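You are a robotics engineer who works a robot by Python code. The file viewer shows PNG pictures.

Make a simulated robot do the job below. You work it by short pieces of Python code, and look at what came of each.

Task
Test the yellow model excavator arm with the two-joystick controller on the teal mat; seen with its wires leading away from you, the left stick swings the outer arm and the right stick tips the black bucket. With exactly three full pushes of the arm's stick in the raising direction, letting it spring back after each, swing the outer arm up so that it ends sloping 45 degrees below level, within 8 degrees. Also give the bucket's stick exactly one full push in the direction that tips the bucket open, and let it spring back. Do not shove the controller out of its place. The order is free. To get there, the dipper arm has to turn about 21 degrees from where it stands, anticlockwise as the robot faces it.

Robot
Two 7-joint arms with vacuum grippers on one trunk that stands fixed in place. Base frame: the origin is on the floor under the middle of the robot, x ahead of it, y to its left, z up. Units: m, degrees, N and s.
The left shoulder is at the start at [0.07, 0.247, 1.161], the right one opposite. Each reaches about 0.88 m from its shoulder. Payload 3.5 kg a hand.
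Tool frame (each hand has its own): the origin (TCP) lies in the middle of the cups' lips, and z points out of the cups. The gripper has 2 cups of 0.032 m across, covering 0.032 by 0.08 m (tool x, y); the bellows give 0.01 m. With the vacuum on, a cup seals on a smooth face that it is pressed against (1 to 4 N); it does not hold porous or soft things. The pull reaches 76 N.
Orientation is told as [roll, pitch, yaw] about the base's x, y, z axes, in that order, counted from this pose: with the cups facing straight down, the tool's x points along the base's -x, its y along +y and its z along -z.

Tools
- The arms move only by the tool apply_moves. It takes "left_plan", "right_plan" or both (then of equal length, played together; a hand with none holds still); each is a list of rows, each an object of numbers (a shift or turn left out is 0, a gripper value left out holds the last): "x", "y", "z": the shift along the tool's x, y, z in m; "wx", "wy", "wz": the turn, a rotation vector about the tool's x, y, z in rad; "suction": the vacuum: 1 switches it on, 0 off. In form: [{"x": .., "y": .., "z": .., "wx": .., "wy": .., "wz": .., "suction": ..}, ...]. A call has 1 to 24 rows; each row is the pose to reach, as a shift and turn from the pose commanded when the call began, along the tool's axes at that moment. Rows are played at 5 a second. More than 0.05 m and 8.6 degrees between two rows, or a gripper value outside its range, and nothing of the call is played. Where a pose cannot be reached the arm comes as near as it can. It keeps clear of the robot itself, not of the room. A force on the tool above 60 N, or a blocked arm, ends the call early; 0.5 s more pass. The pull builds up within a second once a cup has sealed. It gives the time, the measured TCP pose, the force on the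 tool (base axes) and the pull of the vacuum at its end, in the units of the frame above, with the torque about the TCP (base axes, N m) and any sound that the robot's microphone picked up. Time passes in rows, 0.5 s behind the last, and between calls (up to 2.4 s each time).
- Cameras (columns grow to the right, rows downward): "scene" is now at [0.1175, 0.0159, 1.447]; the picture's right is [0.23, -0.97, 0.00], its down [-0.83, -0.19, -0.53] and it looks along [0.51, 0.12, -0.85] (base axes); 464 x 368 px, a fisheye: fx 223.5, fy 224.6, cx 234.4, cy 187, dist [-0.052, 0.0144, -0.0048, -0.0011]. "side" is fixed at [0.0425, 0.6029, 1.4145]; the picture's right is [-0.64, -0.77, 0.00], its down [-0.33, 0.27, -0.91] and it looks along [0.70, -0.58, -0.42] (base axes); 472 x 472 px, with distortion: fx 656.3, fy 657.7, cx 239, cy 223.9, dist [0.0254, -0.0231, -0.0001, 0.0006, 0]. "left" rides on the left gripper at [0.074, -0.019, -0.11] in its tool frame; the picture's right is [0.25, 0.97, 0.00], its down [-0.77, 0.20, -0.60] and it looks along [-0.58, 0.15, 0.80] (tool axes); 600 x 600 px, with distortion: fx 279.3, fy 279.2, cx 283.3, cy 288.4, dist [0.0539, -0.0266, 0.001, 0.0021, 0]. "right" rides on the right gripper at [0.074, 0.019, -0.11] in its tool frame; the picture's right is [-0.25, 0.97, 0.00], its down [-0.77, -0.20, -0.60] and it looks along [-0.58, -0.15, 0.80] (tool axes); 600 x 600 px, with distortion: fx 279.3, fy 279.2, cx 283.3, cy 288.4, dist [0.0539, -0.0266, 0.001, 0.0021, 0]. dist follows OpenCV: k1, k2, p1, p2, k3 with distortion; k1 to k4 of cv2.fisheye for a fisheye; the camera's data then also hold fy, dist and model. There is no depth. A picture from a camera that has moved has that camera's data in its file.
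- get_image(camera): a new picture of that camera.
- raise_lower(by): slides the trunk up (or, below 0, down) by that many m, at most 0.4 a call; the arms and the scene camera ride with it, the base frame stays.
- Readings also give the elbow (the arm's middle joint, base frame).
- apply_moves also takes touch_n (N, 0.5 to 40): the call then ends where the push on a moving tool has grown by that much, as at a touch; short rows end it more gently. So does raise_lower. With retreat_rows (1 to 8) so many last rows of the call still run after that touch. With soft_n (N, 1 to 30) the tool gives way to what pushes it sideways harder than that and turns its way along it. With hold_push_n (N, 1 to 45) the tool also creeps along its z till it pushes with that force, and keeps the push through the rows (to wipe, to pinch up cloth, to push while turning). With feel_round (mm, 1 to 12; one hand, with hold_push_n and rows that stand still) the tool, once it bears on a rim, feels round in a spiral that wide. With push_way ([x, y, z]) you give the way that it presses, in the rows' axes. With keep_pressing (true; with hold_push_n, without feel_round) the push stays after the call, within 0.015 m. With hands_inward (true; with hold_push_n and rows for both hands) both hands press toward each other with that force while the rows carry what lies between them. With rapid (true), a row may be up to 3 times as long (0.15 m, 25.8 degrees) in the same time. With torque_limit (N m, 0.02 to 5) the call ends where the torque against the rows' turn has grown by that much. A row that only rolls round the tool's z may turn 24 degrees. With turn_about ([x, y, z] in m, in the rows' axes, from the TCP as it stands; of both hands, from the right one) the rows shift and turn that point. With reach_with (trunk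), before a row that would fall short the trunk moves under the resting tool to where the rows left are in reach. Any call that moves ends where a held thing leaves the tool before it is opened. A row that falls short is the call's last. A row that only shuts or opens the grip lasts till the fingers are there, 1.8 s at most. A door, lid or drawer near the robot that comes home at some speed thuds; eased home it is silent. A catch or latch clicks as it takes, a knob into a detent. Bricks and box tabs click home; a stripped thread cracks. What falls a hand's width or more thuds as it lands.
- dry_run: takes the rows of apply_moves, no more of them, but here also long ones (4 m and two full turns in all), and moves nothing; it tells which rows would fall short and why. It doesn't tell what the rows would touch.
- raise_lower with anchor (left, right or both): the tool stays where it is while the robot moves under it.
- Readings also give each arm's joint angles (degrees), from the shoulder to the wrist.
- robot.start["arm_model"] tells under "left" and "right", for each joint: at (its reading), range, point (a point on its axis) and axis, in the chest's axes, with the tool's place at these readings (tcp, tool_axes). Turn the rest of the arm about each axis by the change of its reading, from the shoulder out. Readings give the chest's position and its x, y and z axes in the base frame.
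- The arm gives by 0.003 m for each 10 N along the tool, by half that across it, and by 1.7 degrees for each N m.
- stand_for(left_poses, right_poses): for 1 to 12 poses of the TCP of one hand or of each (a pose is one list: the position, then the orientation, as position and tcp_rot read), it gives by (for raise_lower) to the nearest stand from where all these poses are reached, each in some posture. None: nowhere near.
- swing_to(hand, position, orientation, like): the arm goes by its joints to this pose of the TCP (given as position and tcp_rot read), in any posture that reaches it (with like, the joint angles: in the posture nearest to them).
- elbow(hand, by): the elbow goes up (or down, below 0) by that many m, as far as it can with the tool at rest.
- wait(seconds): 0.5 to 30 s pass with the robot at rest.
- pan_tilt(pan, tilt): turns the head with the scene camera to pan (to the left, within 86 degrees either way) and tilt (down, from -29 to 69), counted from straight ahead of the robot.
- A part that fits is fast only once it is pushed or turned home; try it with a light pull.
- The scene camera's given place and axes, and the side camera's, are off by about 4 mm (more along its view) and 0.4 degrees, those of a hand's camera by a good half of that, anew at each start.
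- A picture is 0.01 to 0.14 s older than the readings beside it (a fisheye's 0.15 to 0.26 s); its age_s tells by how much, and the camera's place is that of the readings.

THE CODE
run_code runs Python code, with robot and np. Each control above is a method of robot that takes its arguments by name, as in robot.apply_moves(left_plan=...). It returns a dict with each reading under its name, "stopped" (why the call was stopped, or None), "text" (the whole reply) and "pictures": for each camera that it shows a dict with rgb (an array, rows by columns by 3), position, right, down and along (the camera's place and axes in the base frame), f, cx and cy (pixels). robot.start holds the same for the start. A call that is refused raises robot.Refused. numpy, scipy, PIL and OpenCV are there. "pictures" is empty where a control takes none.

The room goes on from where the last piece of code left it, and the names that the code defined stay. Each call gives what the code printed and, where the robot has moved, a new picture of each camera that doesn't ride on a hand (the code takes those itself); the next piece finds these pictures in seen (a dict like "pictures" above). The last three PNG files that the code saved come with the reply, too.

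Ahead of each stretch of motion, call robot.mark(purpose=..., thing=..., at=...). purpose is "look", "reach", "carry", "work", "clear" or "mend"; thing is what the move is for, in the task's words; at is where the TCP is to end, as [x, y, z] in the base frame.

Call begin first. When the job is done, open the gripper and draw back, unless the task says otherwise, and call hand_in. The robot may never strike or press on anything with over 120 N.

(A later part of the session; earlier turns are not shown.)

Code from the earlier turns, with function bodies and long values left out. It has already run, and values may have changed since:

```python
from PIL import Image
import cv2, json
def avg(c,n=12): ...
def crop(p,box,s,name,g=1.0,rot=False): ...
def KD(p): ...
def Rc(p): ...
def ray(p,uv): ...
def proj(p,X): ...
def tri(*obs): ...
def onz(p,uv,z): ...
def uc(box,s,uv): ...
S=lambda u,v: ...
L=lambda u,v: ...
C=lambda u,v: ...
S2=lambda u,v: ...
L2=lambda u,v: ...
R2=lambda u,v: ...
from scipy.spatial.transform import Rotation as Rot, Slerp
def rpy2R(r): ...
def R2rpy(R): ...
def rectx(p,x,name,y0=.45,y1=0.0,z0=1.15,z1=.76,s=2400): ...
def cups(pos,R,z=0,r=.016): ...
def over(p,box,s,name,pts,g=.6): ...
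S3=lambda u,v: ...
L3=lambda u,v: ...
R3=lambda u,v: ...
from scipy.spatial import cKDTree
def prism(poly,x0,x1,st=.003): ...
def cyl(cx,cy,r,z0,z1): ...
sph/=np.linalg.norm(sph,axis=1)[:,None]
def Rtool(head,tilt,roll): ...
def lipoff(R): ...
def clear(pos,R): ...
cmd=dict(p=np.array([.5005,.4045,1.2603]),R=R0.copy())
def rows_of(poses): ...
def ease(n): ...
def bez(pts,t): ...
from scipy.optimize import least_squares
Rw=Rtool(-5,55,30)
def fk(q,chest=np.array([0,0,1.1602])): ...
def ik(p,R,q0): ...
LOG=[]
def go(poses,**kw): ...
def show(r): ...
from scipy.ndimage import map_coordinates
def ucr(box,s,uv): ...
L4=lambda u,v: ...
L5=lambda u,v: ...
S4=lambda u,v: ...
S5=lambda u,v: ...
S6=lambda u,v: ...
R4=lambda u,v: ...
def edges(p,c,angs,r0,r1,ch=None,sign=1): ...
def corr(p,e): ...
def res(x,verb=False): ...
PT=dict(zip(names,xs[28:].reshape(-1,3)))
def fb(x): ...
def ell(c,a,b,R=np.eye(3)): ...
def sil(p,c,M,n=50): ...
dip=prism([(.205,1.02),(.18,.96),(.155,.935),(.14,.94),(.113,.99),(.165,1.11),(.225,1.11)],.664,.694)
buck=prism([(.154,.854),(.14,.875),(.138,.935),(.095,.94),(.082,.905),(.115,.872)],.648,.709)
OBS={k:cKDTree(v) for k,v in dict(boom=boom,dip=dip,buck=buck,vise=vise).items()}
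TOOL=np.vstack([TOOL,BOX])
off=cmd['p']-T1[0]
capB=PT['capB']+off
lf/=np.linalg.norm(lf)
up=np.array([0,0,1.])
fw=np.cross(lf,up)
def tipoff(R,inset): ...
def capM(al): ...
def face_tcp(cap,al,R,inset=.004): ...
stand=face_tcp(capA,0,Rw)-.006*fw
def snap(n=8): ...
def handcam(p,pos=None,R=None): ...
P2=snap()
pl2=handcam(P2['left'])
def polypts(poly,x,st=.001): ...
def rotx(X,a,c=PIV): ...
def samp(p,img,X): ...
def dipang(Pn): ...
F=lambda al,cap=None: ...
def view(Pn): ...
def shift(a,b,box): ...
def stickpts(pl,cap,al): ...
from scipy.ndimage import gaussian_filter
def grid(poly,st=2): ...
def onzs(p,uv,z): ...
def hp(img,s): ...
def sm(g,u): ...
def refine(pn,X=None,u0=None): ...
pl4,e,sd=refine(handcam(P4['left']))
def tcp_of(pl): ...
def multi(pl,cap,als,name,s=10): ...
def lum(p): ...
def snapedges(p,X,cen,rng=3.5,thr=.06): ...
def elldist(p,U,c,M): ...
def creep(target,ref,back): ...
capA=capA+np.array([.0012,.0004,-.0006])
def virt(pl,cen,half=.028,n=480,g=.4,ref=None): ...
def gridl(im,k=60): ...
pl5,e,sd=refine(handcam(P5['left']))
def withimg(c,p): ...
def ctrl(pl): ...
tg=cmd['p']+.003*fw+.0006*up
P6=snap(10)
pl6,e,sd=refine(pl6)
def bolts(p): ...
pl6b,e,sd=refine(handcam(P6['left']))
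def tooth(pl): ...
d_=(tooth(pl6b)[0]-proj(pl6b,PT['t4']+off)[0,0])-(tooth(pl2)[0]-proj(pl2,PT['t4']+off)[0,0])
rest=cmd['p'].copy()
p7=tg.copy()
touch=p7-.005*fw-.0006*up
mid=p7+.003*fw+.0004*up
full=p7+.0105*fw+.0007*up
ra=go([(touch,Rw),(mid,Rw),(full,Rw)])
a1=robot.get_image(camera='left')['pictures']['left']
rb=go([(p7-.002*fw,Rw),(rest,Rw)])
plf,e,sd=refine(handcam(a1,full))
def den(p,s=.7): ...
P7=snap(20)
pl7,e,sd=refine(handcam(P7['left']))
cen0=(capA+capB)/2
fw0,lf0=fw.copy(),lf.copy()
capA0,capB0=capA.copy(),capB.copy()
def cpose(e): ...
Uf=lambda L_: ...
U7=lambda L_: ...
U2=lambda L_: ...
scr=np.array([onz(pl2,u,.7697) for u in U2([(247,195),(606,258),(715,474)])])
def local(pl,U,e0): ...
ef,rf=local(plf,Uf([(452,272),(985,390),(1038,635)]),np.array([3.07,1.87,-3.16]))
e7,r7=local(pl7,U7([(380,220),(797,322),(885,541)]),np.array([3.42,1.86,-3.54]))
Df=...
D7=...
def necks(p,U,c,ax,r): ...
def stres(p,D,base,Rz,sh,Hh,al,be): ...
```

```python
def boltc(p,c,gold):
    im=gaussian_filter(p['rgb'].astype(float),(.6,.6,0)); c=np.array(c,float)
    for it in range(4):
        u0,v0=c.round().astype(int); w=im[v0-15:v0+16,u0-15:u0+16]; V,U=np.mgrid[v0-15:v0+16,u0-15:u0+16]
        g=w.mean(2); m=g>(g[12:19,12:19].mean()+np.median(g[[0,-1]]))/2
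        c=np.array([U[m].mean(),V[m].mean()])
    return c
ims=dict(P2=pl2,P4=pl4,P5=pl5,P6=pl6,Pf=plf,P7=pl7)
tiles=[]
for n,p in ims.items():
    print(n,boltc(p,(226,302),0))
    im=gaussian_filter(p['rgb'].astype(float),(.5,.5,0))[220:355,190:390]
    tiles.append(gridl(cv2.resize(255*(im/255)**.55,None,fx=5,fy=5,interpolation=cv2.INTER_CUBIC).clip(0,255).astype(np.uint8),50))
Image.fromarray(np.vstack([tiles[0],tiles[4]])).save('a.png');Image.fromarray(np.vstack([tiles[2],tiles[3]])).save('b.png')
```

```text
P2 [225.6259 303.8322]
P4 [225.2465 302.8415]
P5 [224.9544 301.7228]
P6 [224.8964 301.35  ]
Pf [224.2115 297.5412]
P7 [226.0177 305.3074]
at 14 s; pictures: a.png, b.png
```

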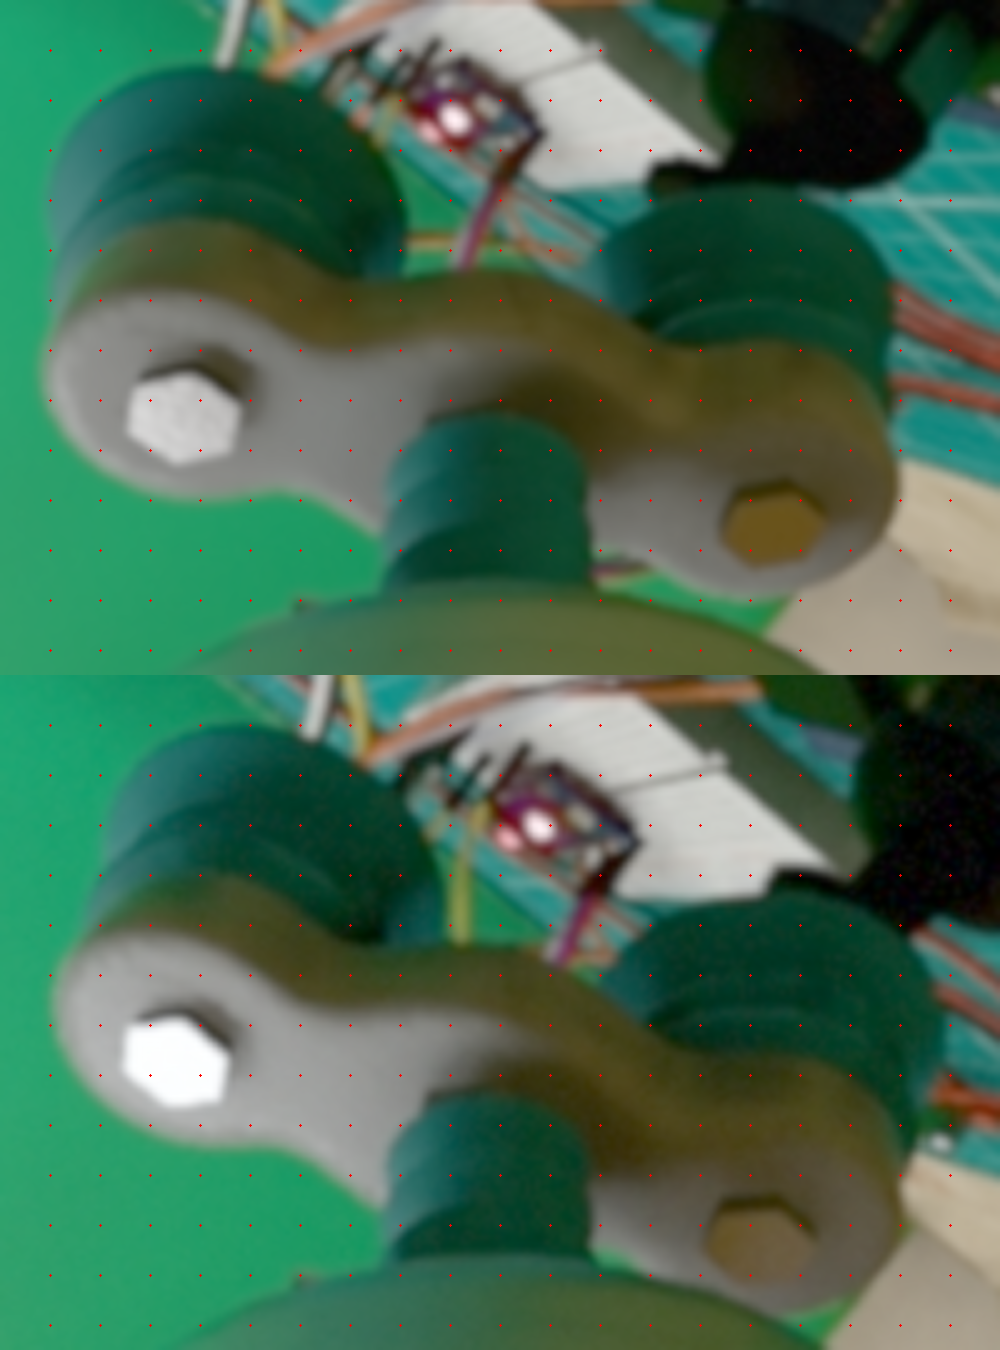

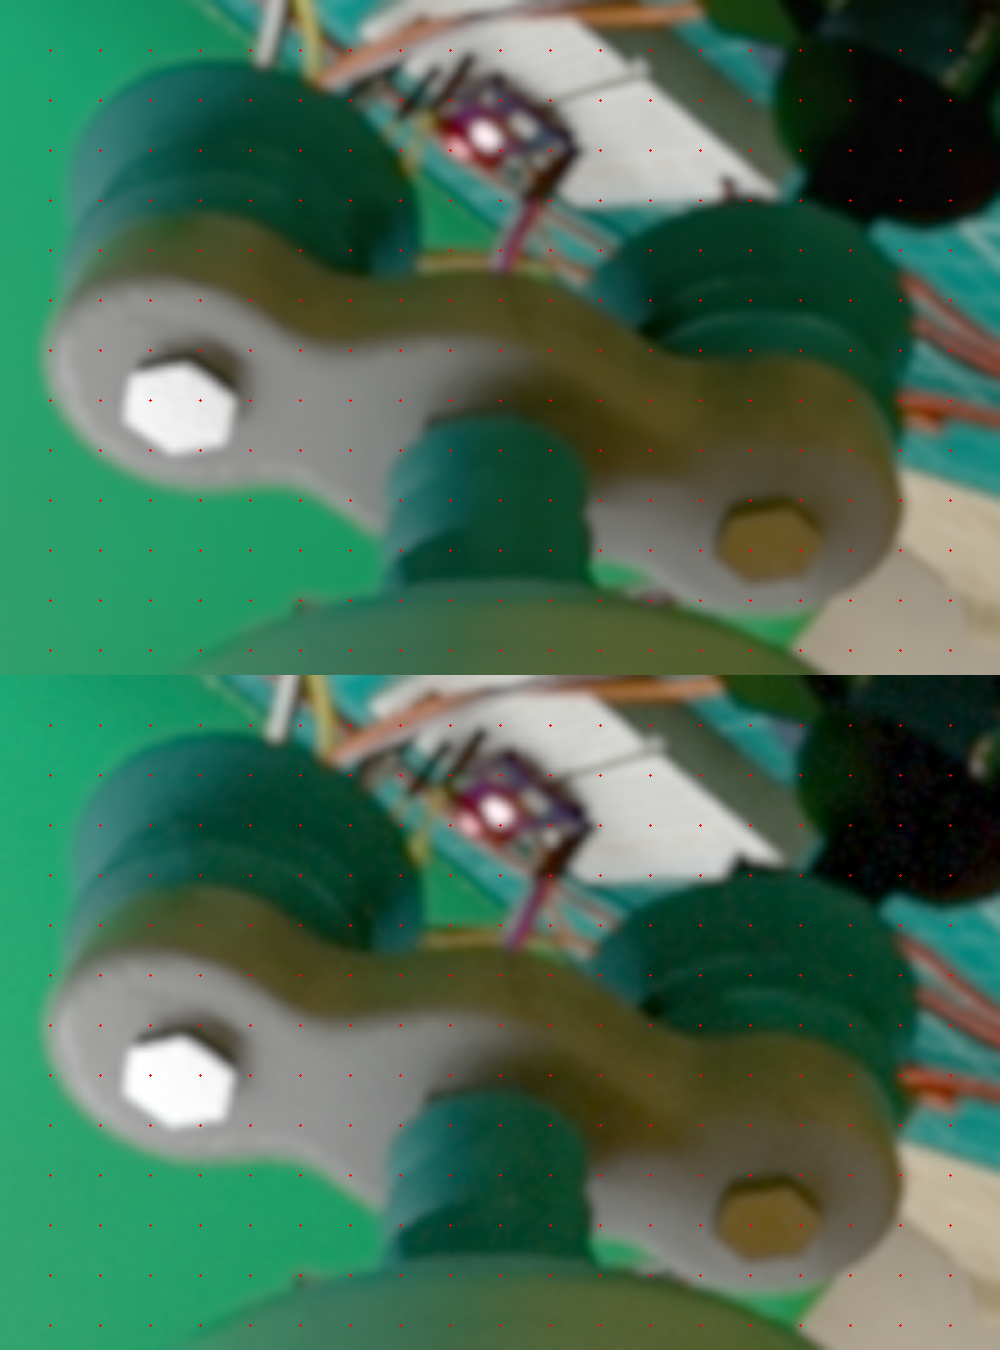

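```python
ct=handcam(P2['left'],np.zeros(3),np.eye(3))
def hpose(x,zp=-.022):
    Rh=Rot.from_rotvec(np.radians(x[:3])).as_matrix(); pv=np.array([0,0,zp])
    return lambda X:(np.atleast_2d(X)-pv)@Rh.T+pv+np.array(x[3:6])*1e-3
tM=np.radians(np.arange(-95,75,8)); tP=np.radians(np.arange(-80,70,8))
circ=lambda cy,t:np.stack([.016*np.cos(t),cy+.016*np.sin(t),0*t],1)
def lipedges(p,x,rng=3):
    T=hpose(x);im=gaussian_filter(p['rgb'].astype(float),(.5,.5,0));out=[]
    for cy,ts in((-.024,tM),(.024,tP)):
        for t in ts:
            u,u2=proj(ct,T(circ(cy,np.array([t,t+.01]))));tt=u2-u;n=np.array([tt[1],-tt[0]])/np.linalg.norm(tt)
            rr=np.arange(-rng,rng,.1);v=np.stack([map_coordinates(im[...,k],[u[1]+rr*n[1],u[0]+rr*n[0]],order=1) for k in range(3)])
            d=np.linalg.norm(np.gradient(gaussian_filter(v,(0,5),mode='nearest'),axis=1),axis=0);k=np.argmax(d)
            if d[k]>1.2 and 3<k<len(rr)-4: out.append((cy,t,u+rr[k]*n,n))
    return out
BOL=np.array([[0,-.024,-.0274],[0,.024,-.0274]])
def fithead(p,bM,bP,x0,wt=.2):
    x=np.array(x0,float)
    for rng in(5,3,2.5):
        Es=lipedges(p,x,rng);Xs=np.vstack([circ(c,np.array([t])) for c,t,_,_ in Es]);Us=np.array([e[2] for e in Es]);Ns=np.array([e[3] for e in Es])
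        def f(x):
            T=hpose(x);return np.r_[((proj(ct,T(Xs))-Us)*Ns).sum(1),2*(proj(ct,T(BOL))-np.array([bM,bP])).ravel(),x[3:5]*wt]
        so=least_squares(f,x,loss='soft_l1',f_scale=.4);x=so.x
    return x,np.std(so.fun)
B5=lambda u,v:uc((190,220),5,(u,v))
HB=dict(P2=(B5(184,416),B5(773,527),0),P5=(B5(180,407),B5(769,546),4),P6=(B5(179,1080-675),B5(768,1224-675),4.5),Pf=(B5(176,1061-675),B5(759,1243-675),10))
HP={}
for wt in(.2,20):
    for n,(a,b,t) in HB.items():
        HP[n],sd=fithead(ims[n],a,b,[-t,0,0,0,0,0],wt); print(n,HP[n],sd)
```

```text
P2 [ 0.2085  0.1119 -0.0044  0.184  -0.0122  0.2014] 0.6206286300635675
P5 [-3.6611  1.5369 -0.4227 -0.0363 -0.2305 -0.0346] 0.4873286024806186
P6 [-4.0819  2.5568 -0.6563 -0.0514 -0.2745  0.0685] 0.6143209846705903
Pf [-10.0931   2.4028  -0.6957  -0.0441  -0.6339  -0.2077] 0.5118455776328622
P2 [ 0.1354  0.4439 -0.0461  0.0036  0.0018  0.4037] 0.6212134848062196
P5 [-3.1032  1.5632 -0.1562 -0.0016 -0.0171 -0.1124] 0.5647845079411505
P6 [-3.3664  2.8232 -0.3449 -0.002  -0.0148 -0.1687] 0.7420689371922577
Pf [-8.4737  2.4168  0.0549 -0.001  -0.0219 -0.3668] 0.9367639113253396
at 14 s; pictures: none, as the robot has not moved
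```

```python
import time
from scipy.optimize import root
def Rx_(a): c,s=np.cos(a),np.sin(a);return np.array([[1,0,0],[0,c,-s],[0,s,c]])
def Ry_(a): c,s=np.cos(a),np.sin(a);return np.array([[c,0,s],[0,1,0],[-s,0,c]])
HH=20.5;DM=np.diag([9.55,9.55,3.5]);ZPV=18.6
def sim(way,Rt,ks=60,muc=1,mum=.6,F0=.6,two=True,stop=28,kt=150,kz=1.5,tl=25,step=.35):
    # frame: fwd,left,up in mm from the resting cap's centre
    def bodies(q,p):
        Rs=Ry_(q[0]/20)@Rx_(-q[1]/20);ps_=np.array([q[5],q[6],-HH])
        Rh=Rt@Rx_(q[2]/20)@Ry_(q[3]/20);ph=p+Rt[:,2]*(q[4]-ZPV)
        return Rs,ps_,Rh,ph
    q=np.zeros(7);ft=np.zeros(3);fm=np.zeros(2);p0=np.array(way[0],float);out=[]
    for pn in way[1:]:
        n_=max(1,int(np.linalg.norm(pn-p0)/step));pa=p0.copy()
        for i in range(n_):
            p=pa+(pn-pa)*(i+1)/n_;B0=bodies(q,p0);q0=q.copy()
            def f(q,full=False):
                Rs,ps_,Rh,ph=bodies(q,p);n=Rh[:,2];M=Rs@DM;w=-M.T@n;c=ps_+Rs[:,2]*HH+M@w/np.sqrt(w@w)
                pen=ZPV-(c-ph)@n;fn=20*(pen+np.sqrt(pen*pen+1e-6))/2
                ds=(B0[1]+B0[0]@(Rs.T@(c-ps_)))-(B0[3]+B0[2]@(Rh.T@(c-ph)))
                t=ft+8*ds;t=t-(t@n)*n;nt=np.sqrt(t@t)+1e-12;t=t*min(1,muc*fn/nt);Fv=fn*n+t
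                m=fm+10*(q[5:]-q0[5:]);m=m*min(1,max(.02,F0-mum*Fv[2])/(np.sqrt(m@m)+1e-12))
                a=c-ps_;b=c-ph;Ts=(a[1]*Fv[2]-a[2]*Fv[1],a[2]*Fv[0]-a[0]*Fv[2]);Th=-np.array([b[1]*Fv[2]-b[2]*Fv[1],b[2]*Fv[0]-b[0]*Fv[2],b[0]*Fv[1]-b[1]*Fv[0]])
                lim=lambda x,L:5000*np.sign(x)*max(0,abs(x)-np.radians(L))
                r=np.array([(Ts[1]-ks*q[0]/20-lim(q[0]/20,stop))/20,(-Ts[0]-(ks if two else 5000)*q[1]/20)/20,(Th@Rt[:,0]-kt*q[2]/20-lim(q[2]/20,tl))/20,(Th@Rh[:,1]-kt*q[3]/20-lim(q[3]/20,tl))/20,-Fv@Rt[:,2]-kz*q[4],Fv[0]-m[0],Fv[1]-m[1]])-.02*(q-q0)
                return (t,m,Fv,Rh.T@b) if full else r
            so=root(f,q,method='hybr')
            if np.abs(so.fun).max()>1e-3: so=root(f,q,method='lm')
            q=so.x;ft,fm,Fv,cl_=f(q,True);p0=p
        out.append(np.r_[np.degrees(q[:4]/20),q[4:],Fv,cl_[:2]])
    return np.array(out)
Bc=np.array([fw0,lf0,up]); loc=lambda p:Bc@(p-capA0)*1e3
way=[loc(stand),loc(stand)+[6,0,0]]+[loc(tcp_of(p)) for p in(pl4,pl5,pl6,plf)]
np.set_printoptions(precision=2,suppress=True,linewidth=160)
print(np.array(way)); t0=time.time()
print('observed al 3.5 1.2 7 12.3 ; tx -1.6 -3.8 -4.2 -10.2 ; ty ? 1.4 2.4 2.3 ; slide 4.8,1.6')
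for kw in [dict(ks=70,muc=1,F0=.7),dict(ks=70,muc=1,F0=.7,two=False),dict(ks=60,muc=.5,F0=.55,two=False),dict(ks=40,muc=1,F0=.7,two=False,stop=12.3),dict(ks=40,muc=.5,F0=.55,two=False,stop=12.3),dict(ks=40,muc=1,F0=.7,two=True,stop=12.3)]:
    print(kw);print(sim(way,Bc@Rw,**kw)[1:])
print(time.time()-t0)
```

```text
[[  4.19 -18.98  20.91]
 [ 10.19 -18.98  20.91]
 [ 14.44 -18.12  22.67]
 [ 15.   -18.39  19.58]
 [ 17.53 -18.44  20.25]
 [ 28.56 -18.6   20.67]]
observed al 3.5 1.2 7 12.3 ; tx -1.6 -3.8 -4.2 -10.2 ; ty ? 1.4 2.4 2.3 ; slide 4.8,1.6
{'ks': 70, 'muc': 1, 'F0': 0.7}
[[  1.83   0.55  -1.2    0.77  -0.05   0.01   0.     0.1    0.03   0.02  12.18  31.88]
 [ -6.87   0.59  -7.18   0.22  -0.57   0.02   0.03   0.16   0.27  -1.14  12.43  30.13]
 [ -1.96   0.05  -8.12   0.92  -0.54   0.03   0.02   0.28   0.19  -0.94  12.47  30.48]
 [ 16.26  -2.78 -13.48   3.95  -0.6    0.13  -0.01   0.92  -0.07  -0.37  12.58  31.26]]
{'ks': 70, 'muc': 1, 'F0': 0.7, 'two': False}
[[  1.88   0.01  -1.2    0.88  -0.05   0.01   0.     0.1    0.04   0.02  12.25  31.79]
 [ -6.85   0.01  -7.18   0.38  -0.57   0.02   0.03   0.16   0.29  -1.14  12.49  30.06]
 [ -1.7   -0.02  -8.25   0.49  -0.53   0.03   0.01   0.29   0.12  -0.94  12.61  30.32]
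 [ 16.09  -0.09 -13.78   2.26  -0.59   0.09  -0.03   0.91  -0.28  -0.45  12.66  31.43]]
{'ks': 60, 'muc': 0.5, 'F0': 0.55, 'two': False}
[[  1.8    0.01  -1.27   0.74  -0.06   0.01   0.     0.1    0.04  -0.02  12.32  31.77]
 [  0.16   0.02  -5.31   0.75  -0.38   0.02   0.02   0.23   0.17  -0.59  10.72  29.53]
 [  5.73  -0.02  -5.99   0.95  -0.3    0.04  -0.     0.36  -0.03  -0.31  10.81  29.8 ]
 [ 15.73   0.01 -11.79   3.97  -0.55   1.33   0.19   0.76   0.1   -0.36  11.37  31.82]]
{'ks': 40, 'muc': 1, 'F0': 0.7, 'two': False, 'stop': 12.3}
[[  2.68   0.01  -0.98   0.75  -0.05   0.01   0.     0.08   0.04   0.01  12.12  31.72]
 [ -6.48  -0.01  -7.17   0.48  -0.51   0.02   0.02   0.23   0.18  -0.93  12.38  29.98]
 [ -1.13  -0.02  -8.13   0.49  -0.51   0.03   0.01   0.31   0.08  -0.86  12.49  30.25]
 [ 12.42  -0.06 -13.24   3.33  -0.58   1.66  -0.33   0.91  -0.15  -0.35  12.48  31.32]]
{'ks': 40, 'muc': 0.5, 'F0': 0.55, 'two': False, 'stop': 12.3}
[[  2.36   0.01  -1.11   0.66  -0.06   0.01   0.     0.08   0.04  -0.02  12.23  31.72]
 [  0.3    0.02  -5.27   0.74  -0.37   0.02   0.02   0.23   0.17  -0.59  10.7   29.51]
 [  6.08  -0.01  -5.83   0.82  -0.33   0.03   0.     0.32   0.04  -0.42  10.78  29.79]
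 [ 12.38   0.01 -11.92   4.02  -0.55   2.24   0.32   0.77   0.1   -0.37  11.52  32.02]]
{'ks': 40, 'muc': 1, 'F0': 0.7, 'two': True, 'stop': 12.3}
[[  2.59   0.74  -0.98   0.62  -0.04   0.01   0.     0.08   0.02   0.01  12.04  31.85]
 [ -6.67   0.46  -7.09   0.63  -0.51   0.02   0.02   0.23   0.21  -0.92  12.25  30.13]
 [ -1.51   0.08  -7.98   1.05  -0.51   0.03   0.02   0.3    0.17  -0.86  12.31  30.47]
 [ 12.42  -2.65 -12.52   4.18  -0.56   2.27  -0.05   0.88  -0.02  -0.29  12.34  31.13]]
0.7296745777130127
at 14 s; pictures: none, as the robot has not moved
```

```python
import itertools
def cost(o):
    r=np.r_[(o[:,0]-[3.5,1.2,7,12.3])/1.0,(o[:,2]-[-1.6,-3.8,-4.2,-10.2])/.5,(o[1:,3]-[1.4,2.4,2.3])/1.2,(o[3,5]-4.8)/.5,(o[3,6]-1.6)/.5]
    return r@r
rs=np.random.RandomState(1);t0=time.time();RES=[]
while time.time()-t0<60:
    kw=dict(ks=rs.uniform(10,70),muc=rs.uniform(.1,.8),F0=rs.uniform(.1,.6),mum=rs.uniform(.3,.9),two=bool(rs.randint(2)),stop=[12.3,28][rs.randint(2)]);d=rs.uniform(-.6,.4)
    o=sim([w+np.array([d,0,0]) for w in way],Bc@Rw,step=.5,**kw)[1:];RES.append((cost(o),kw,d,o))
RES.sort(key=lambda r:r[0]);print(len(RES))
for stp in(12.3,28):
    k=0
    for c,kw,d,o in RES:
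        if kw['stop']==stp:
            print(round(c,1),{a:round(b,2) for a,b in kw.items()},round(d,2));k+=1
            if k==1: print(o)
            if k>5:break
```

```text
545
15.2 {'ks': 47.08, 'muc': 0.26, 'F0': 0.33, 'mum': 0.59, 'two': 1, 'stop': 12.3} 0.03
[[ 1.88  0.64 -1.26  0.59 -0.06  0.01  0.    0.09  0.03 -0.04 12.24 31.87]
 [ 3.19  1.55 -4.2   0.85 -0.27  0.02  0.01  0.23  0.11 -0.33  9.67 29.65]
 [ 7.69  1.36 -4.89  1.62 -0.25  0.03  0.01  0.33  0.07 -0.18  9.81 30.17]
 [12.31  1.81 -9.49  2.69 -0.46  4.34  0.97  0.56  0.12 -0.39 10.43 32.35]]
15.7 {'ks': 52.84, 'muc': 0.33, 'F0': 0.41, 'mum': 0.45, 'two': 1, 'stop': 12.3} -0.23
16.8 {'ks': 49.85, 'muc': 0.31, 'F0': 0.41, 'mum': 0.51, 'two': 1, 'stop': 12.3} 0.01
21.4 {'ks': 47.73, 'muc': 0.18, 'F0': 0.25, 'mum': 0.65, 'two': 1, 'stop': 12.3} 0.06
22.9 {'ks': 39.49, 'muc': 0.14, 'F0': 0.39, 'mum': 0.39, 'two': 0, 'stop': 12.3} 0.1
23.0 {'ks': 33.4, 'muc': 0.44, 'F0': 0.4, 'mum': 0.63, 'two': 1, 'stop': 12.3} 0.32
17.2 {'ks': 58.9, 'muc': 0.3, 'F0': 0.39, 'mum': 0.53, 'two': 0, 'stop': 28} -0.18
[[  1.48   0.01  -1.19   0.61  -0.06   0.01   0.     0.08   0.03  -0.03  12.38  31.76]
 [  2.2    0.02  -4.42   0.97  -0.29   0.02   0.01   0.24   0.13  -0.38  10.11  29.41]
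 [  6.54   0.01  -5.2    1.77  -0.26   0.04   0.01   0.36   0.07  -0.18  10.22  29.94]
 [ 11.66   0.01 -10.04   3.    -0.49   4.08   0.83   0.6    0.12  -0.41  10.96  31.93]]
17.7 {'ks': 58.19, 'muc': 0.28, 'F0': 0.25, 'mum': 0.85, 'two': 0, 'stop': 28} -0.06
18.5 {'ks': 50.93, 'muc': 0.32, 'F0': 0.34, 'mum': 0.66, 'two': 1, 'stop': 28} 0.27
19.8 {'ks': 46.42, 'muc': 0.2, 'F0': 0.35, 'mum': 0.48, 'two': 0, 'stop': 28} 0.07
23.0 {'ks': 56.43, 'muc': 0.19, 'F0': 0.41, 'mum': 0.31, 'two': 0, 'stop': 28} -0.6
27.6 {'ks': 49.23, 'muc': 0.41, 'F0': 0.46, 'mum': 0.37, 'two': 1, 'stop': 28} 0.25
at 14 s; pictures: none, as the robot has not moved
```

```python
def setctrl(e):
    global capA,capB,fw,lf,Bc,ecur
    T,Rz=cpose(e);capA,capB=T(capA0),T(capB0+np.array([-.0005,.0002,.0002]));fw,lf=Rz@fw0,Rz@lf0;Bc=np.array([fw,lf,up]);ecur=np.array(e)
setctrl([3.3,1.83,-3.55]); print(capA*1e3,capB*1e3,np.degrees(np.arctan2(fw[1],fw[0])))
BP=np.array([.1435,.9465])
def setobs(a,b=0):
    OBS['dip']=cKDTree(rotx(dip,a));OBS['buck']=cKDTree(rotx(rotx(buck,b,BP),a))
setobs(5.2)
def contact(al,n):
    Rs=Ry_(np.radians(al));M=Rs@DM;w=-M.T@n;return np.array([0,0,-HH])+Rs[:,2]*HH+M@w/np.linalg.norm(w)
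def spot(R,d):
    v=-up-(-up@R[:,2])*R[:,2];v/=np.linalg.norm(v);return 24*R[:,1]+d*v
def stickcloud(c): return np.vstack([c+sph*[.0096,.0096,.0035],c-.015*up+sph*[.0122,.0122,.0063]])
out=[]
for t in(40,45,50):
  for h in(-25,-20,-15,-10,-5):
    for ro in(30,45,60,75,90):
        R=Rtool(h,t,ro);Rt=Bc@R;row=[]
        for cap,oth in((capA,capB),(capB,capA)):
            p=cap+Bc.T@(contact(28,Rt[:,2])-spot(Rt,-5)+[2,0,-5])*1e-3
            c=clear(p,R);c['oth']=round(float(cKDTree(stickcloud(oth)).query(p+TOOL@R.T)[0].min()),3);row.append(c)
        out.append((min(min(c.values()) for c in row),h,t,ro,row))
for t in(40,45,50):
    for o in sorted([o for o in out if o[2]==t],key=lambda o:-o[0])[:5]: print(o)
print()
for t in(40,45,50):
    for o in sorted([o for o in out if o[2]==t],key=lambda o:-min(o[4][0].values()))[:3]: print('A',o[1:4],o[4][0])
    for o in sorted([o for o in out if o[2]==t],key=lambda o:-min(o[4][1].values()))[:3]: print('B',o[1:4],o[4][1])
```

```text
[731.07 255.74 796.58] [702.9  205.64 797.19] -27.885306054301026
(0.013, -5, 40, 30, [{'boom': 0.016, 'dip': 0.04, 'buck': 0.037, 'vise': 0.067, 'oth': 0.014}, {'boom': 0.058, 'dip': 0.027, 'buck': 0.013, 'vise': 0.12, 'oth': 0.036}])
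(0.011, -10, 40, 30, [{'boom': 0.011, 'dip': 0.048, 'buck': 0.049, 'vise': 0.057, 'oth': 0.012}, {'boom': 0.053, 'dip': 0.031, 'buck': 0.017, 'vise': 0.111, 'oth': 0.035}])
(0.01, -5, 40, 45, [{'boom': 0.01, 'dip': 0.04, 'buck': 0.017, 'vise': 0.063, 'oth': 0.025}, {'boom': 0.051, 'dip': 0.024, 'buck': 0.016, 'vise': 0.116, 'oth': 0.036}])
(0.006, -15, 40, 30, [{'boom': 0.006, 'dip': 0.056, 'buck': 0.061, 'vise': 0.046, 'oth': 0.009}, {'boom': 0.049, 'dip': 0.035, 'buck': 0.022, 'vise': 0.101, 'oth': 0.034}])
(0.005, -10, 40, 45, [{'boom': 0.005, 'dip': 0.047, 'buck': 0.03, 'vise': 0.054, 'oth': 0.023}, {'boom': 0.047, 'dip': 0.028, 'buck': 0.02, 'vise': 0.107, 'oth': 0.035}])
(0.017, -10, 45, 45, [{'boom': 0.017, 'dip': 0.058, 'buck': 0.034, 'vise': 0.053, 'oth': 0.022}, {'boom': 0.06, 'dip': 0.039, 'buck': 0.021, 'vise': 0.108, 'oth': 0.035}])
(0.017, -5, 45, 45, [{'boom': 0.022, 'dip': 0.05, 'buck': 0.022, 'vise': 0.064, 'oth': 0.024}, {'boom': 0.065, 'dip': 0.034, 'buck': 0.017, 'vise': 0.118, 'oth': 0.036}])
(0.013, -5, 45, 30, [{'boom': 0.028, 'dip': 0.051, 'buck': 0.042, 'vise': 0.069, 'oth': 0.013}, {'boom': 0.071, 'dip': 0.037, 'buck': 0.014, 'vise': 0.122, 'oth': 0.036}])
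(0.012, -15, 45, 45, [{'boom': 0.012, 'dip': 0.065, 'buck': 0.046, 'vise': 0.041, 'oth': 0.02}, {'boom': 0.054, 'dip': 0.043, 'buck': 0.025, 'vise': 0.097, 'oth': 0.034}])
(0.011, -10, 45, 30, [{'boom': 0.023, 'dip': 0.059, 'buck': 0.054, 'vise': 0.057, 'oth': 0.011}, {'boom': 0.066, 'dip': 0.042, 'buck': 0.019, 'vise': 0.113, 'oth': 0.035}])
(0.021, -10, 50, 45, [{'boom': 0.028, 'dip': 0.067, 'buck': 0.039, 'vise': 0.055, 'oth': 0.021}, {'boom': 0.071, 'dip': 0.051, 'buck': 0.023, 'vise': 0.11, 'oth': 0.035}])
(0.021, -10, 50, 60, [{'boom': 0.021, 'dip': 0.065, 'buck': 0.024, 'vise': 0.049, 'oth': 0.026}, {'boom': 0.065, 'dip': 0.049, 'buck': 0.026, 'vise': 0.105, 'oth': 0.035}])
(0.019, -15, 50, 45, [{'boom': 0.022, 'dip': 0.075, 'buck': 0.051, 'vise': 0.043, 'oth': 0.019}, {'boom': 0.065, 'dip': 0.055, 'buck': 0.027, 'vise': 0.1, 'oth': 0.034}])
(0.018, -5, 50, 45, [{'boom': 0.034, 'dip': 0.06, 'buck': 0.027, 'vise': 0.066, 'oth': 0.022}, {'boom': 0.076, 'dip': 0.046, 'buck': 0.018, 'vise': 0.121, 'oth': 0.036}])
(0.015, -15, 50, 60, [{'boom': 0.015, 'dip': 0.073, 'buck': 0.036, 'vise': 0.038, 'oth': 0.028}, {'boom': 0.059, 'dip': 0.053, 'buck': 0.031, 'vise': 0.094, 'oth': 0.034}])

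A (-5, 40, 30) {'boom': 0.016, 'dip': 0.04, 'buck': 0.037, 'vise': 0.067, 'oth': 0.014}
A (-10, 40, 30) {'boom': 0.011, 'dip': 0.048, 'buck': 0.049, 'vise': 0.057, 'oth': 0.012}
A (-5, 40, 45) {'boom': 0.01, 'dip': 0.04, 'buck': 0.017, 'vise': 0.063, 'oth': 0.025}
B (-25, 40, 45) {'boom': 0.031, 'dip': 0.04, 'buck': 0.031, 'vise': 0.077, 'oth': 0.031}
B (-25, 40, 30) {'boom': 0.037, 'dip': 0.042, 'buck': 0.03, 'vise': 0.08, 'oth': 0.031}
B (-20, 40, 45) {'boom': 0.037, 'dip': 0.036, 'buck': 0.028, 'vise': 0.087, 'oth': 0.033}
A (-5, 45, 45) {'boom': 0.022, 'dip': 0.05, 'buck': 0.022, 'vise': 0.064, 'oth': 0.024}
A (-10, 45, 45) {'boom': 0.017, 'dip': 0.058, 'buck': 0.034, 'vise': 0.053, 'oth': 0.022}
A (-5, 45, 30) {'boom': 0.028, 'dip': 0.051, 'buck': 0.042, 'vise': 0.069, 'oth': 0.013}
B (-20, 45, 60) {'boom': 0.043, 'dip': 0.046, 'buck': 0.033, 'vise': 0.081, 'oth': 0.033}
B (-25, 45, 30) {'boom': 0.048, 'dip': 0.054, 'buck': 0.033, 'vise': 0.078, 'oth': 0.031}
B (-25, 45, 45) {'boom': 0.042, 'dip': 0.051, 'buck': 0.032, 'vise': 0.075, 'oth': 0.031}
A (-5, 50, 45) {'boom': 0.034, 'dip': 0.06, 'buck': 0.027, 'vise': 0.066, 'oth': 0.022}
A (-10, 50, 45) {'boom': 0.028, 'dip': 0.067, 'buck': 0.039, 'vise': 0.055, 'oth': 0.021}
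A (-10, 50, 60) {'boom': 0.021, 'dip': 0.065, 'buck': 0.024, 'vise': 0.049, 'oth': 0.026}
B (-20, 50, 60) {'boom': 0.052, 'dip': 0.057, 'buck': 0.035, 'vise': 0.083, 'oth': 0.032}
B (-25, 50, 30) {'boom': 0.058, 'dip': 0.066, 'buck': 0.035, 'vise': 0.08, 'oth': 0.031}
B (-25, 50, 45) {'boom': 0.052, 'dip': 0.062, 'buck': 0.033, 'vise': 0.076, 'oth': 0.031}
at 14 s; pictures: none, as the robot has not moved
```

```python
ENS=[dict(ks=58,muc=.3,F0=.39,mum=.53,two=False),dict(ks=51,muc=.32,F0=.34,mum=.66,two=True),dict(ks=50,muc=.45,F0=.46,mum=.37,two=True),dict(ks=56,muc=.2,F0=.41,mum=.35,two=False),dict(ks=50,muc=.9,F0=.45,mum=.5,two=False)]
def mkway(Rt,sp,offs):
    p0=contact(0,Rt[:,2])-Rt[:,0]*sp[0]-Rt[:,1]*sp[1]
    return [p0+[-2,0,0]]+[p0+np.array(o,float) for o in offs]
for (h,t,ro) in[(-10,45,45),(-10,48,58),(-7,42,40)]:
    Rt=Bc@Rtool(h,t,ro)
    for sp in[(9,21)]:
        for dz in(2,5):
            print((h,t,ro),sp,dz)
            for kw in ENS:
                o=sim(mkway(Rt,sp,[(4,0,0),(9,0,-dz*.55),(14,0,-dz)]),Rt,step=.5,**kw);print('   ',o[:2,0],o[-1])
```

```text
(-10, 45, 45) (9, 21) 2
    [4.59 7.99] [ 13.92  -0.07 -15.65   2.98  -1.25   0.08   0.01   0.83   0.05  -1.85   9.41  20.2 ]
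    [4.61 7.82] [ 13.42  -2.37 -15.43   4.49  -1.28   0.08   0.03   0.77   0.25  -1.9    9.29  20.46]
    [4.62 7.83] [ 13.44  -2.38 -15.42   4.49  -1.28   0.08   0.03   0.76   0.26  -1.91   9.29  20.46]
    [4.51 8.22] [ 14.32  -0.02 -15.14   3.84  -1.23   0.08   0.02   0.81   0.21  -1.77   8.9   20.41]
    [4.67 8.01] [ 13.82  -0.11 -15.95   2.1   -1.31   0.08  -0.     0.76  -0.04  -2.07   9.86  20.  ]
(-10, 45, 45) (9, 21) 5
    [4.59 3.34] [  5.75  -0.14 -22.77   4.5   -2.03   0.09   0.02   0.88   0.24  -3.39   9.03  17.89]
    [4.61 2.25] [  3.97  -5.39 -22.38   7.72  -1.94   0.09   0.06   0.87   0.56  -3.11   8.7   18.79]
    [4.62 2.25] [  3.98  -5.41 -22.37   7.74  -1.94   0.09   0.06   0.87   0.56  -3.12   8.69  18.8 ]
    [4.51 5.27] [  8.18  -0.04 -21.78   5.57  -1.99   0.09   0.05   0.88   0.5   -3.24   8.06  17.99]
    [4.67 2.46] [  4.16  -0.29 -24.03   2.36  -2.13   0.09  -0.01   0.88  -0.15  -3.74  10.38  17.33]
(-10, 48, 58) (9, 21) 2
    [4.26 7.87] [ 13.53  -0.08 -16.35   2.41  -1.42   0.09   0.     0.89   0.05  -2.24   8.13  20.16]
    [4.05 6.39] [ 11.3   -5.26 -16.94   4.56  -1.45   0.08   0.02   0.85   0.22  -2.27   8.39  20.76]
    [4.07 6.4 ] [ 11.31  -5.29 -16.92   4.59  -1.45   0.08   0.02   0.84   0.23  -2.28   8.38  20.76]
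    [4.45 9.12] [ 15.56  -0.01 -15.26   3.36  -1.35   0.09   0.02   0.88   0.23  -2.03   7.4   20.08]
    [4.05 6.22] [ 10.94  -0.26 -18.23  -0.54  -1.62   0.09  -0.05   0.87  -0.45  -2.86  10.03  19.83]
(-10, 48, 58) (9, 21) 5
    [4.26 4.26] [  5.82  -0.17 -23.77   3.43  -2.22   0.1    0.01   1.04   0.09  -3.85   7.76  17.77]
    [4.05 0.74] [  1.89  -8.45 -24.1    6.96  -2.05   0.1    0.04   1.01   0.43  -3.38   7.46  19.19]
    [4.07 0.72] [  1.87  -8.49 -24.09   6.98  -2.05   0.1    0.04   1.01   0.43  -3.38   7.45  19.2 ]
    [4.45 9.34] [ 15.4    0.03 -19.98   4.87  -2.2    0.1    0.06   1.     0.61  -3.66   5.79  16.87]
    [4.05 0.18] [  1.29  -0.59 -25.17  -1.02  -2.84   0.13  -0.09   1.31  -0.92  -5.32  10.78  17.43]
(-7, 42, 40) (9, 21) 2
    [4.62 8.9 ] [ 15.26  -0.05 -14.37   3.15  -1.05   0.08   0.01   0.79   0.07  -1.43   9.42  20.73]
    [5.18 9.38] [ 15.91  -2.01 -14.     4.03  -1.07   0.07   0.02   0.74   0.2   -1.48   9.35  20.71]
    [5.19 9.39] [ 15.93  -2.01 -13.98   4.02  -1.08   0.07   0.02   0.73   0.21  -1.5    9.35  20.71]
    [4.39 8.6 ] [ 14.86  -0.01 -14.15   3.92  -1.06   0.08   0.02   0.76   0.2   -1.42   9.11  21.02]
    [5.25 9.59] [ 16.34  -0.09 -14.41   1.99  -1.09   0.07  -0.01   0.73  -0.05  -1.59   9.79  20.32]
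(-7, 42, 40) (9, 21) 5
    [4.62 4.08] [  7.37  -0.12 -21.43   4.25  -1.83   0.08   0.03   0.76   0.26  -2.97   9.19  18.39]
    [5.18 4.13] [  6.81  -4.83 -20.94   7.01  -1.78   0.08   0.05   0.76   0.54  -2.78   8.94  18.97]
    [5.19 4.13] [  6.82  -4.85 -20.93   7.02  -1.78   0.08   0.05   0.75   0.55  -2.79   8.93  18.98]
    [4.39 4.68] [  8.25  -0.05 -20.78   5.36  -1.79   0.08   0.05   0.75   0.47  -2.83   8.49  18.66]
    [5.25 4.39] [  7.19  -0.24 -22.37   2.13  -1.92   0.07  -0.01   0.74  -0.06  -3.29  10.26  17.72]
at 14 s; pictures: none, as the robot has not moved
```

```python
for (h,t,ro) in[(-10,45,45),(-10,48,58),(-7,42,40)]:
    Rt=Bc@Rtool(h,t,ro)
    for sp in[(3,13.5)]:
        for zz in[(.8,.8,.3,0),(1.2,2,2,2),(.5,0,-1,-1.5)]:
            print((h,t,ro),sp,zz)
            for kw in ENS:
                o=sim(mkway(Rt,sp,[(4,0,zz[0]),(8,0,zz[1]),(12,0,zz[2]),(16,0,zz[3])]),Rt,step=.5,**kw);print('   ',o[:3,0],o[-1])
```

```text
(-10, 45, 45) (3, 13.5) (0.8, 0.8, 0.3, 0)
    [ 5.54 10.92 10.16] [ 15.89   0.07 -11.23   0.8   -1.8    3.78   0.42   0.97   0.68  -2.68   3.94  13.46]
    [ 5.77 11.6   9.67] [ 3.4  -3.5  -4.82 -0.55 -0.48 12.25  1.91  0.48 -0.01 -0.47  3.27 13.72]
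    [ 5.81 11.68 17.77] [ 26.97   3.14 -10.27  -1.91  -1.7    0.08   0.04   0.81   0.42  -2.7    4.24  13.74]
    [ 5.56 11.   17.  ] [ 26.34   0.12 -10.83   1.79  -1.72   0.1    0.08   0.97   0.78  -2.48   3.49  13.66]
    [ 5.77 11.39 16.66] [ 25.2    0.15 -10.65   1.33  -2.02   0.08   0.1    0.82   1.01  -3.21   3.77  13.98]
(-10, 45, 45) (3, 13.5) (1.2, 2, 2, 2)
    [ 5.26 10.65 13.72] [15.23 -0.01 -7.69  1.06 -0.67  4.85  0.58  0.75  0.06 -0.68  4.22 15.38]
    [ 5.57 11.26 17.85] [18.14  0.2  -7.43  1.25 -0.63  4.01  0.52  0.74  0.08 -0.6   3.97 15.34]
    [ 5.86 11.8  15.16] [14.47 -0.32 -5.71  1.06 -0.44  6.47  0.56  0.6   0.03 -0.35  3.85 15.19]
    [ 5.14 10.45 12.25] [12.88 -0.   -7.02  0.81 -0.66  5.81  0.95  0.67  0.1  -0.73  4.05 15.74]
    [ 6.1  12.4  12.89] [12.91 -0.   -4.57  1.2  -0.28  7.88  0.15  0.51  0.   -0.1   3.79 14.9 ]
(-10, 45, 45) (3, 13.5) (0.5, 0, -1, -1.5)
    [ 5.32  9.01 11.52] [ 17.53   0.16 -17.19   2.03  -3.06   0.1    0.15   1.04   1.47  -5.06   4.07  12.63]
    [ 5.61 10.04 23.08] [ 28.11   5.86 -12.58  -1.41  -1.72   0.12   0.04   1.24   0.42  -2.33   2.59  12.22]
    [ 5.67 10.15 15.27] [ 28.07   6.28 -11.43  -4.04  -2.05   0.1    0.05   0.99   0.51  -3.26   3.5   12.53]
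    [ 5.34 11.29 23.02] [26.39  0.02 -8.84 -1.25 -1.32  3.41  1.39  1.01  0.3  -1.73  2.02 11.73]
    [ 5.61  9.5  12.19] [ 19.     0.19 -15.81   1.5   -3.16   0.09   0.16   0.91   1.62  -5.34   3.99  12.78]
(-10, 48, 58) (3, 13.5) (0.8, 0.8, 0.3, 0)
    [ 5.42  8.5  11.58] [21.21  0.07 -8.65 -0.05 -1.71  3.51  0.34  1.01  0.59 -2.57  2.65 13.2 ]
    [ 5.61  5.38 12.56] [22.52  1.82 -7.17 -1.51 -1.32  4.02  0.54  0.88  0.28 -1.93  2.47 13.09]
    [ 5.65 11.17 17.02] [28.06  2.2  -9.69 -1.83 -1.78  0.1   0.04  1.03  0.39 -2.77  3.21 13.52]
    [ 5.45 11.75 20.69] [13.36 -0.   -5.52 -0.6  -0.65  8.79  1.64  0.68  0.08 -0.71  1.59 13.04]
    [ 5.68 11.13 16.48] [28.02  0.09 -7.62 -1.21 -2.4   0.08  0.09  0.8   0.88 -4.24  3.38 14.19]
(-10, 48, 58) (3, 13.5) (1.2, 2, 2, 2)
    [ 5.65 11.26 17.38] [15.66 -0.02 -7.33 -0.06 -0.68  5.4   0.41  0.77  0.02 -0.7   3.48 15.04]
    [ 5.93 12.17 18.34] [23.47  0.18 -8.74  0.45 -0.81  1.64  0.2   0.9   0.11 -0.84  3.34 15.19]
    [ 5.95 12.63 16.04] [14.12 -0.69 -5.35  0.32 -0.42  7.21  0.46  0.59  0.01 -0.32  3.26 14.92]
    [ 5.56 10.69 12.03] [12.39 -0.   -6.17  0.03 -0.61  6.88  0.89  0.65  0.07 -0.66  3.02 15.48]
    [ 5.96 12.41 17.69] [16.98 -0.01 -6.34  0.14 -0.53  5.7   0.17  0.69  0.   -0.45  3.42 14.77]
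(-10, 48, 58) (3, 13.5) (0.5, 0, -1, -1.5)
    [ 5.17 10.88 24.87] [ 28.15   0.1  -12.56   0.45  -2.3    0.15   0.08   1.51   0.83  -3.27   2.28  11.59]
    [ 5.38 13.77 25.62] [ 28.18   5.07 -12.65  -2.18  -1.94   0.15   0.04   1.49   0.41  -2.62   2.13  11.66]
    [ 5.44  9.11 10.53] [ 16.76   0.16 -17.07  -1.53  -3.69   0.11   0.12   1.12   1.18  -6.7    4.04  12.72]
    [ 5.49 14.09 17.34] [15.76  0.01 -5.5  -1.45 -0.94  9.01  2.11  0.81  0.19 -1.18  0.79 11.39]
    [ 5.47  9.01 10.67] [ 17.19   0.02 -16.63  -1.46  -3.73   0.11   0.12   1.11   1.24  -6.77   3.98  12.77]
(-7, 42, 40) (3, 13.5) (0.8, 0.8, 0.3, 0)
    [ 5.64 11.34 16.61] [ 23.95   0.08 -12.24   2.5   -1.47   0.1    0.06   0.98   0.6   -1.95   3.89  14.08]
    [ 5.9  11.94 17.87] [ 25.93   1.84 -11.22   0.26  -1.34   0.09   0.03   0.87   0.33  -1.86   4.12  13.99]
    [ 5.94 12.01 17.99] [ 26.14   1.89 -11.07   0.16  -1.34   0.09   0.03   0.86   0.33  -1.88   4.12  14.  ]
    [ 5.46 11.18 16.46] [ 23.8    0.08 -12.1    2.27  -1.5    0.17   0.11   0.94   0.62  -2.04   3.94  14.13]
    [ 5.91 11.82 17.36] [ 25.23   0.1  -11.15   2.09  -1.51   0.08   0.07   0.84   0.69  -2.12   3.83  14.18]
(-7, 42, 40) (3, 13.5) (1.2, 2, 2, 2)
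    [ 4.63  9.37 14.39] [16.79  0.01 -9.11  1.95 -0.75  2.53  0.53  0.8   0.15 -0.8   4.76 16.31]
    [ 4.91  9.96 16.45] [22.06  2.23 -9.64  2.21 -0.78  0.08  0.02  0.85  0.18 -0.8   4.57 16.59]
    [ 5.25 10.61 15.1 ] [15.21 -0.05 -6.42  1.35 -0.49  5.15  0.6   0.63  0.06 -0.43  4.2  15.87]
    [ 4.46  9.05 12.6 ] [13.66  0.01 -8.26  1.45 -0.73  3.93  0.97  0.69  0.16 -0.84  4.6  16.59]
    [ 5.87 11.79 13.37] [13.44 -0.   -4.94  1.33 -0.29  7.05  0.19  0.53  0.   -0.15  4.1  15.35]
(-7, 42, 40) (3, 13.5) (0.5, 0, -1, -1.5)
    [ 5.51  9.66 13.03] [ 19.61   0.13 -16.13   2.3   -2.5    0.09   0.12   0.91   1.22  -3.89   4.03  12.95]
    [5.76 4.62 8.44] [ 6.37 -3.58 -9.92 -1.45 -1.51  8.91  2.55  0.8   0.4  -2.24  3.5  12.83]
    [ 5.82 10.55 15.25] [ 26.17   5.03 -12.23  -3.96  -2.15   0.07   0.06   0.68   0.63  -3.57   4.32  12.93]
    [ 5.52  9.7  13.09] [ 28.     0.16 -11.65   1.56  -2.03   0.09   0.11   0.91   1.07  -2.98   2.97  12.67]
    [ 5.79 10.11 13.64] [ 20.73   0.16 -15.13   1.89  -2.57   0.08   0.13   0.79   1.34  -4.1    3.96  13.06]
at 14 s; pictures: none, as the robot has not moved
```

```python
def bsim(W,Rt,pm,n_it=450):
    # W: (N,K,3) waypoints ; Rt:(N,3,3) ; pm: dict of (N,) arrays
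    N=len(W);q=np.zeros((7,N));v=np.zeros((7,N));ft=np.zeros((3,N));fm=np.zeros((2,N));out=[]
    X,Y,Z=[np.ascontiguousarray(Rt[:,:,k].T) for k in range(3)]
    cr=lambda a,b:np.array([a[1]*b[2]-a[2]*b[1],a[2]*b[0]-a[0]*b[2],a[0]*b[1]-a[1]*b[0]]);dot=lambda a,b:(a*b).sum(0)
    lim=lambda x,L:2000*(x-np.clip(x,-L,L));stop=np.radians(pm['stop']);tl=np.radians(pm['tl']);z0=np.zeros(N);EY=np.array([z0,z0+1,z0]);edge=np.zeros(N)
    for k in range(1,W.shape[1]):
        pa=W[:,k-1].T;dp=(W[:,k].T-pa)/n_it
        for i in range(n_it):
            p=pa+dp*(i+1);an=q[:4]/20;s=np.sin(an);c=np.cos(an)
            ax=np.array([s[0]*c[1],s[1],c[0]*c[1]]);bx=np.array([-c[0],z0,s[0]]);ps_=np.array([q[5],q[6],z0-HH])
            Y1=Y*c[2]+Z*s[2];n=(Z*c[2]-Y*s[2])*c[3]+X*s[3];ph=p+Z*(q[4]-ZPV)
            na=dot(n,ax);A=9.55**2*n+(3.5**2-9.55**2)*na*ax;a=ax*HH-A/np.sqrt(dot(A,n));b=ps_+a-ph
            fn=5*np.maximum(0,ZPV-dot(b,n));J0,J1,J2,J3=cr(EY,a)/20,cr(bx,a)/20,cr(X,b)/20,cr(Y1,b)/20
            ds=dp+J2*v[2]+J3*v[3]+Z*v[4]-J0*v[0]-J1*v[1];ds[:2]-=v[5:]
            ft=ft+4*ds;ft-=dot(ft,n)*n;ft*=np.minimum(1,pm['muc']*fn/(np.sqrt(dot(ft,ft))+1e-9));Fv=fn*n+ft
            fm=fm+5*v[5:];fm*=np.minimum(1,np.maximum(.02,pm['F0']-pm['mum']*Fv[2])/(np.sqrt(dot(fm,fm))+1e-9))
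            r=np.array([dot(J0,Fv)-(pm['ks']*an[0]+lim(an[0],stop))/20,(dot(J1,Fv)-pm['ks']*an[1]/20)*pm['two'],-dot(J2,Fv)-(150*an[2]+lim(an[2],tl))/20,-dot(J3,Fv)-(150*an[3]+lim(an[3],tl))/20,-dot(Fv,Z)-1.5*q[4],Fv[0]-fm[0],Fv[1]-fm[1]])
            v=.965*v+.035*r;q=q+v
        cy=dot(b,Y1);cx=dot(b,cr(Y1,n));edge=np.maximum(edge,np.hypot(cx,cy-24)*(fn>0))
        out.append(np.vstack([np.degrees(q[:4]/20),q[4:],Fv,cx,cy,edge]).T)
    return np.stack(out,1)
def mkpm(N,rs):
    return dict(ks=rs.uniform(25,75,N),muc=rs.uniform(.1,1.,N),F0=rs.uniform(.1,.6,N),mum=rs.uniform(.3,.9,N),two=rs.randint(2,size=N)*1.,stop=np.full(N,28.),tl=rs.uniform(10,25,N))
N=6000;pm=mkpm(N,rs);dd=rs.uniform(-.6,.5,N)
t0=time.time();o=bsim(np.array(way)[None]+dd[:,None,None]*np.array([1,0,0]),np.tile(np.array([fw0,lf0,up])@Rw,(N,1,1)),pm)
cs=np.array([cost(x[1:]) for x in o]);idx=np.argsort(cs)[:20];print(time.time()-t0,cs[idx])
POST={k:v[idx].copy() for k,v in pm.items()}
for k in POST: print(k,POST[k])
```

```text
3.427398920059204 [16.2  16.69 16.69 16.75 16.99 17.12 17.29 17.35 17.56 18.11 18.23 18.27 18.61 18.64 18.67 19.39 19.52 19.68 20.12 20.16]
ks [57.76 55.7  60.57 58.25 59.6  54.11 49.61 49.93 53.7  53.41 55.99 54.58 53.19 53.64 55.64 59.91 50.99 56.69 59.81 60.6 ]
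muc [0.35 0.22 0.3  0.3  0.25 0.36 0.2  0.19 0.31 0.2  0.24 0.19 0.22 0.17 0.21 0.36 0.23 0.31 0.34 0.33]
F0 [0.38 0.3  0.39 0.38 0.4  0.26 0.42 0.32 0.27 0.31 0.23 0.35 0.26 0.23 0.35 0.35 0.39 0.37 0.29 0.4 ]
mum [0.57 0.61 0.48 0.51 0.44 0.89 0.3  0.49 0.81 0.6  0.8  0.48 0.7  0.74 0.52 0.62 0.42 0.47 0.85 0.54]
two [1. 1. 0. 0. 0. 1. 1. 1. 0. 0. 0. 1. 0. 0. 0. 1. 1. 0. 0. 0.]
stop [28. 28. 28. 28. 28. 28. 28. 28. 28. 28. 28. 28. 28. 28. 28. 28. 28. 28. 28. 28.]
tl [21.33 16.1  12.82 16.6  15.65 10.48 12.72 13.39 18.63 24.48 19.88 16.35 12.87 12.37 24.09 17.89 24.42 10.17 24.17 22.59]
at 14 s; pictures: none, as the robot has not moved
```

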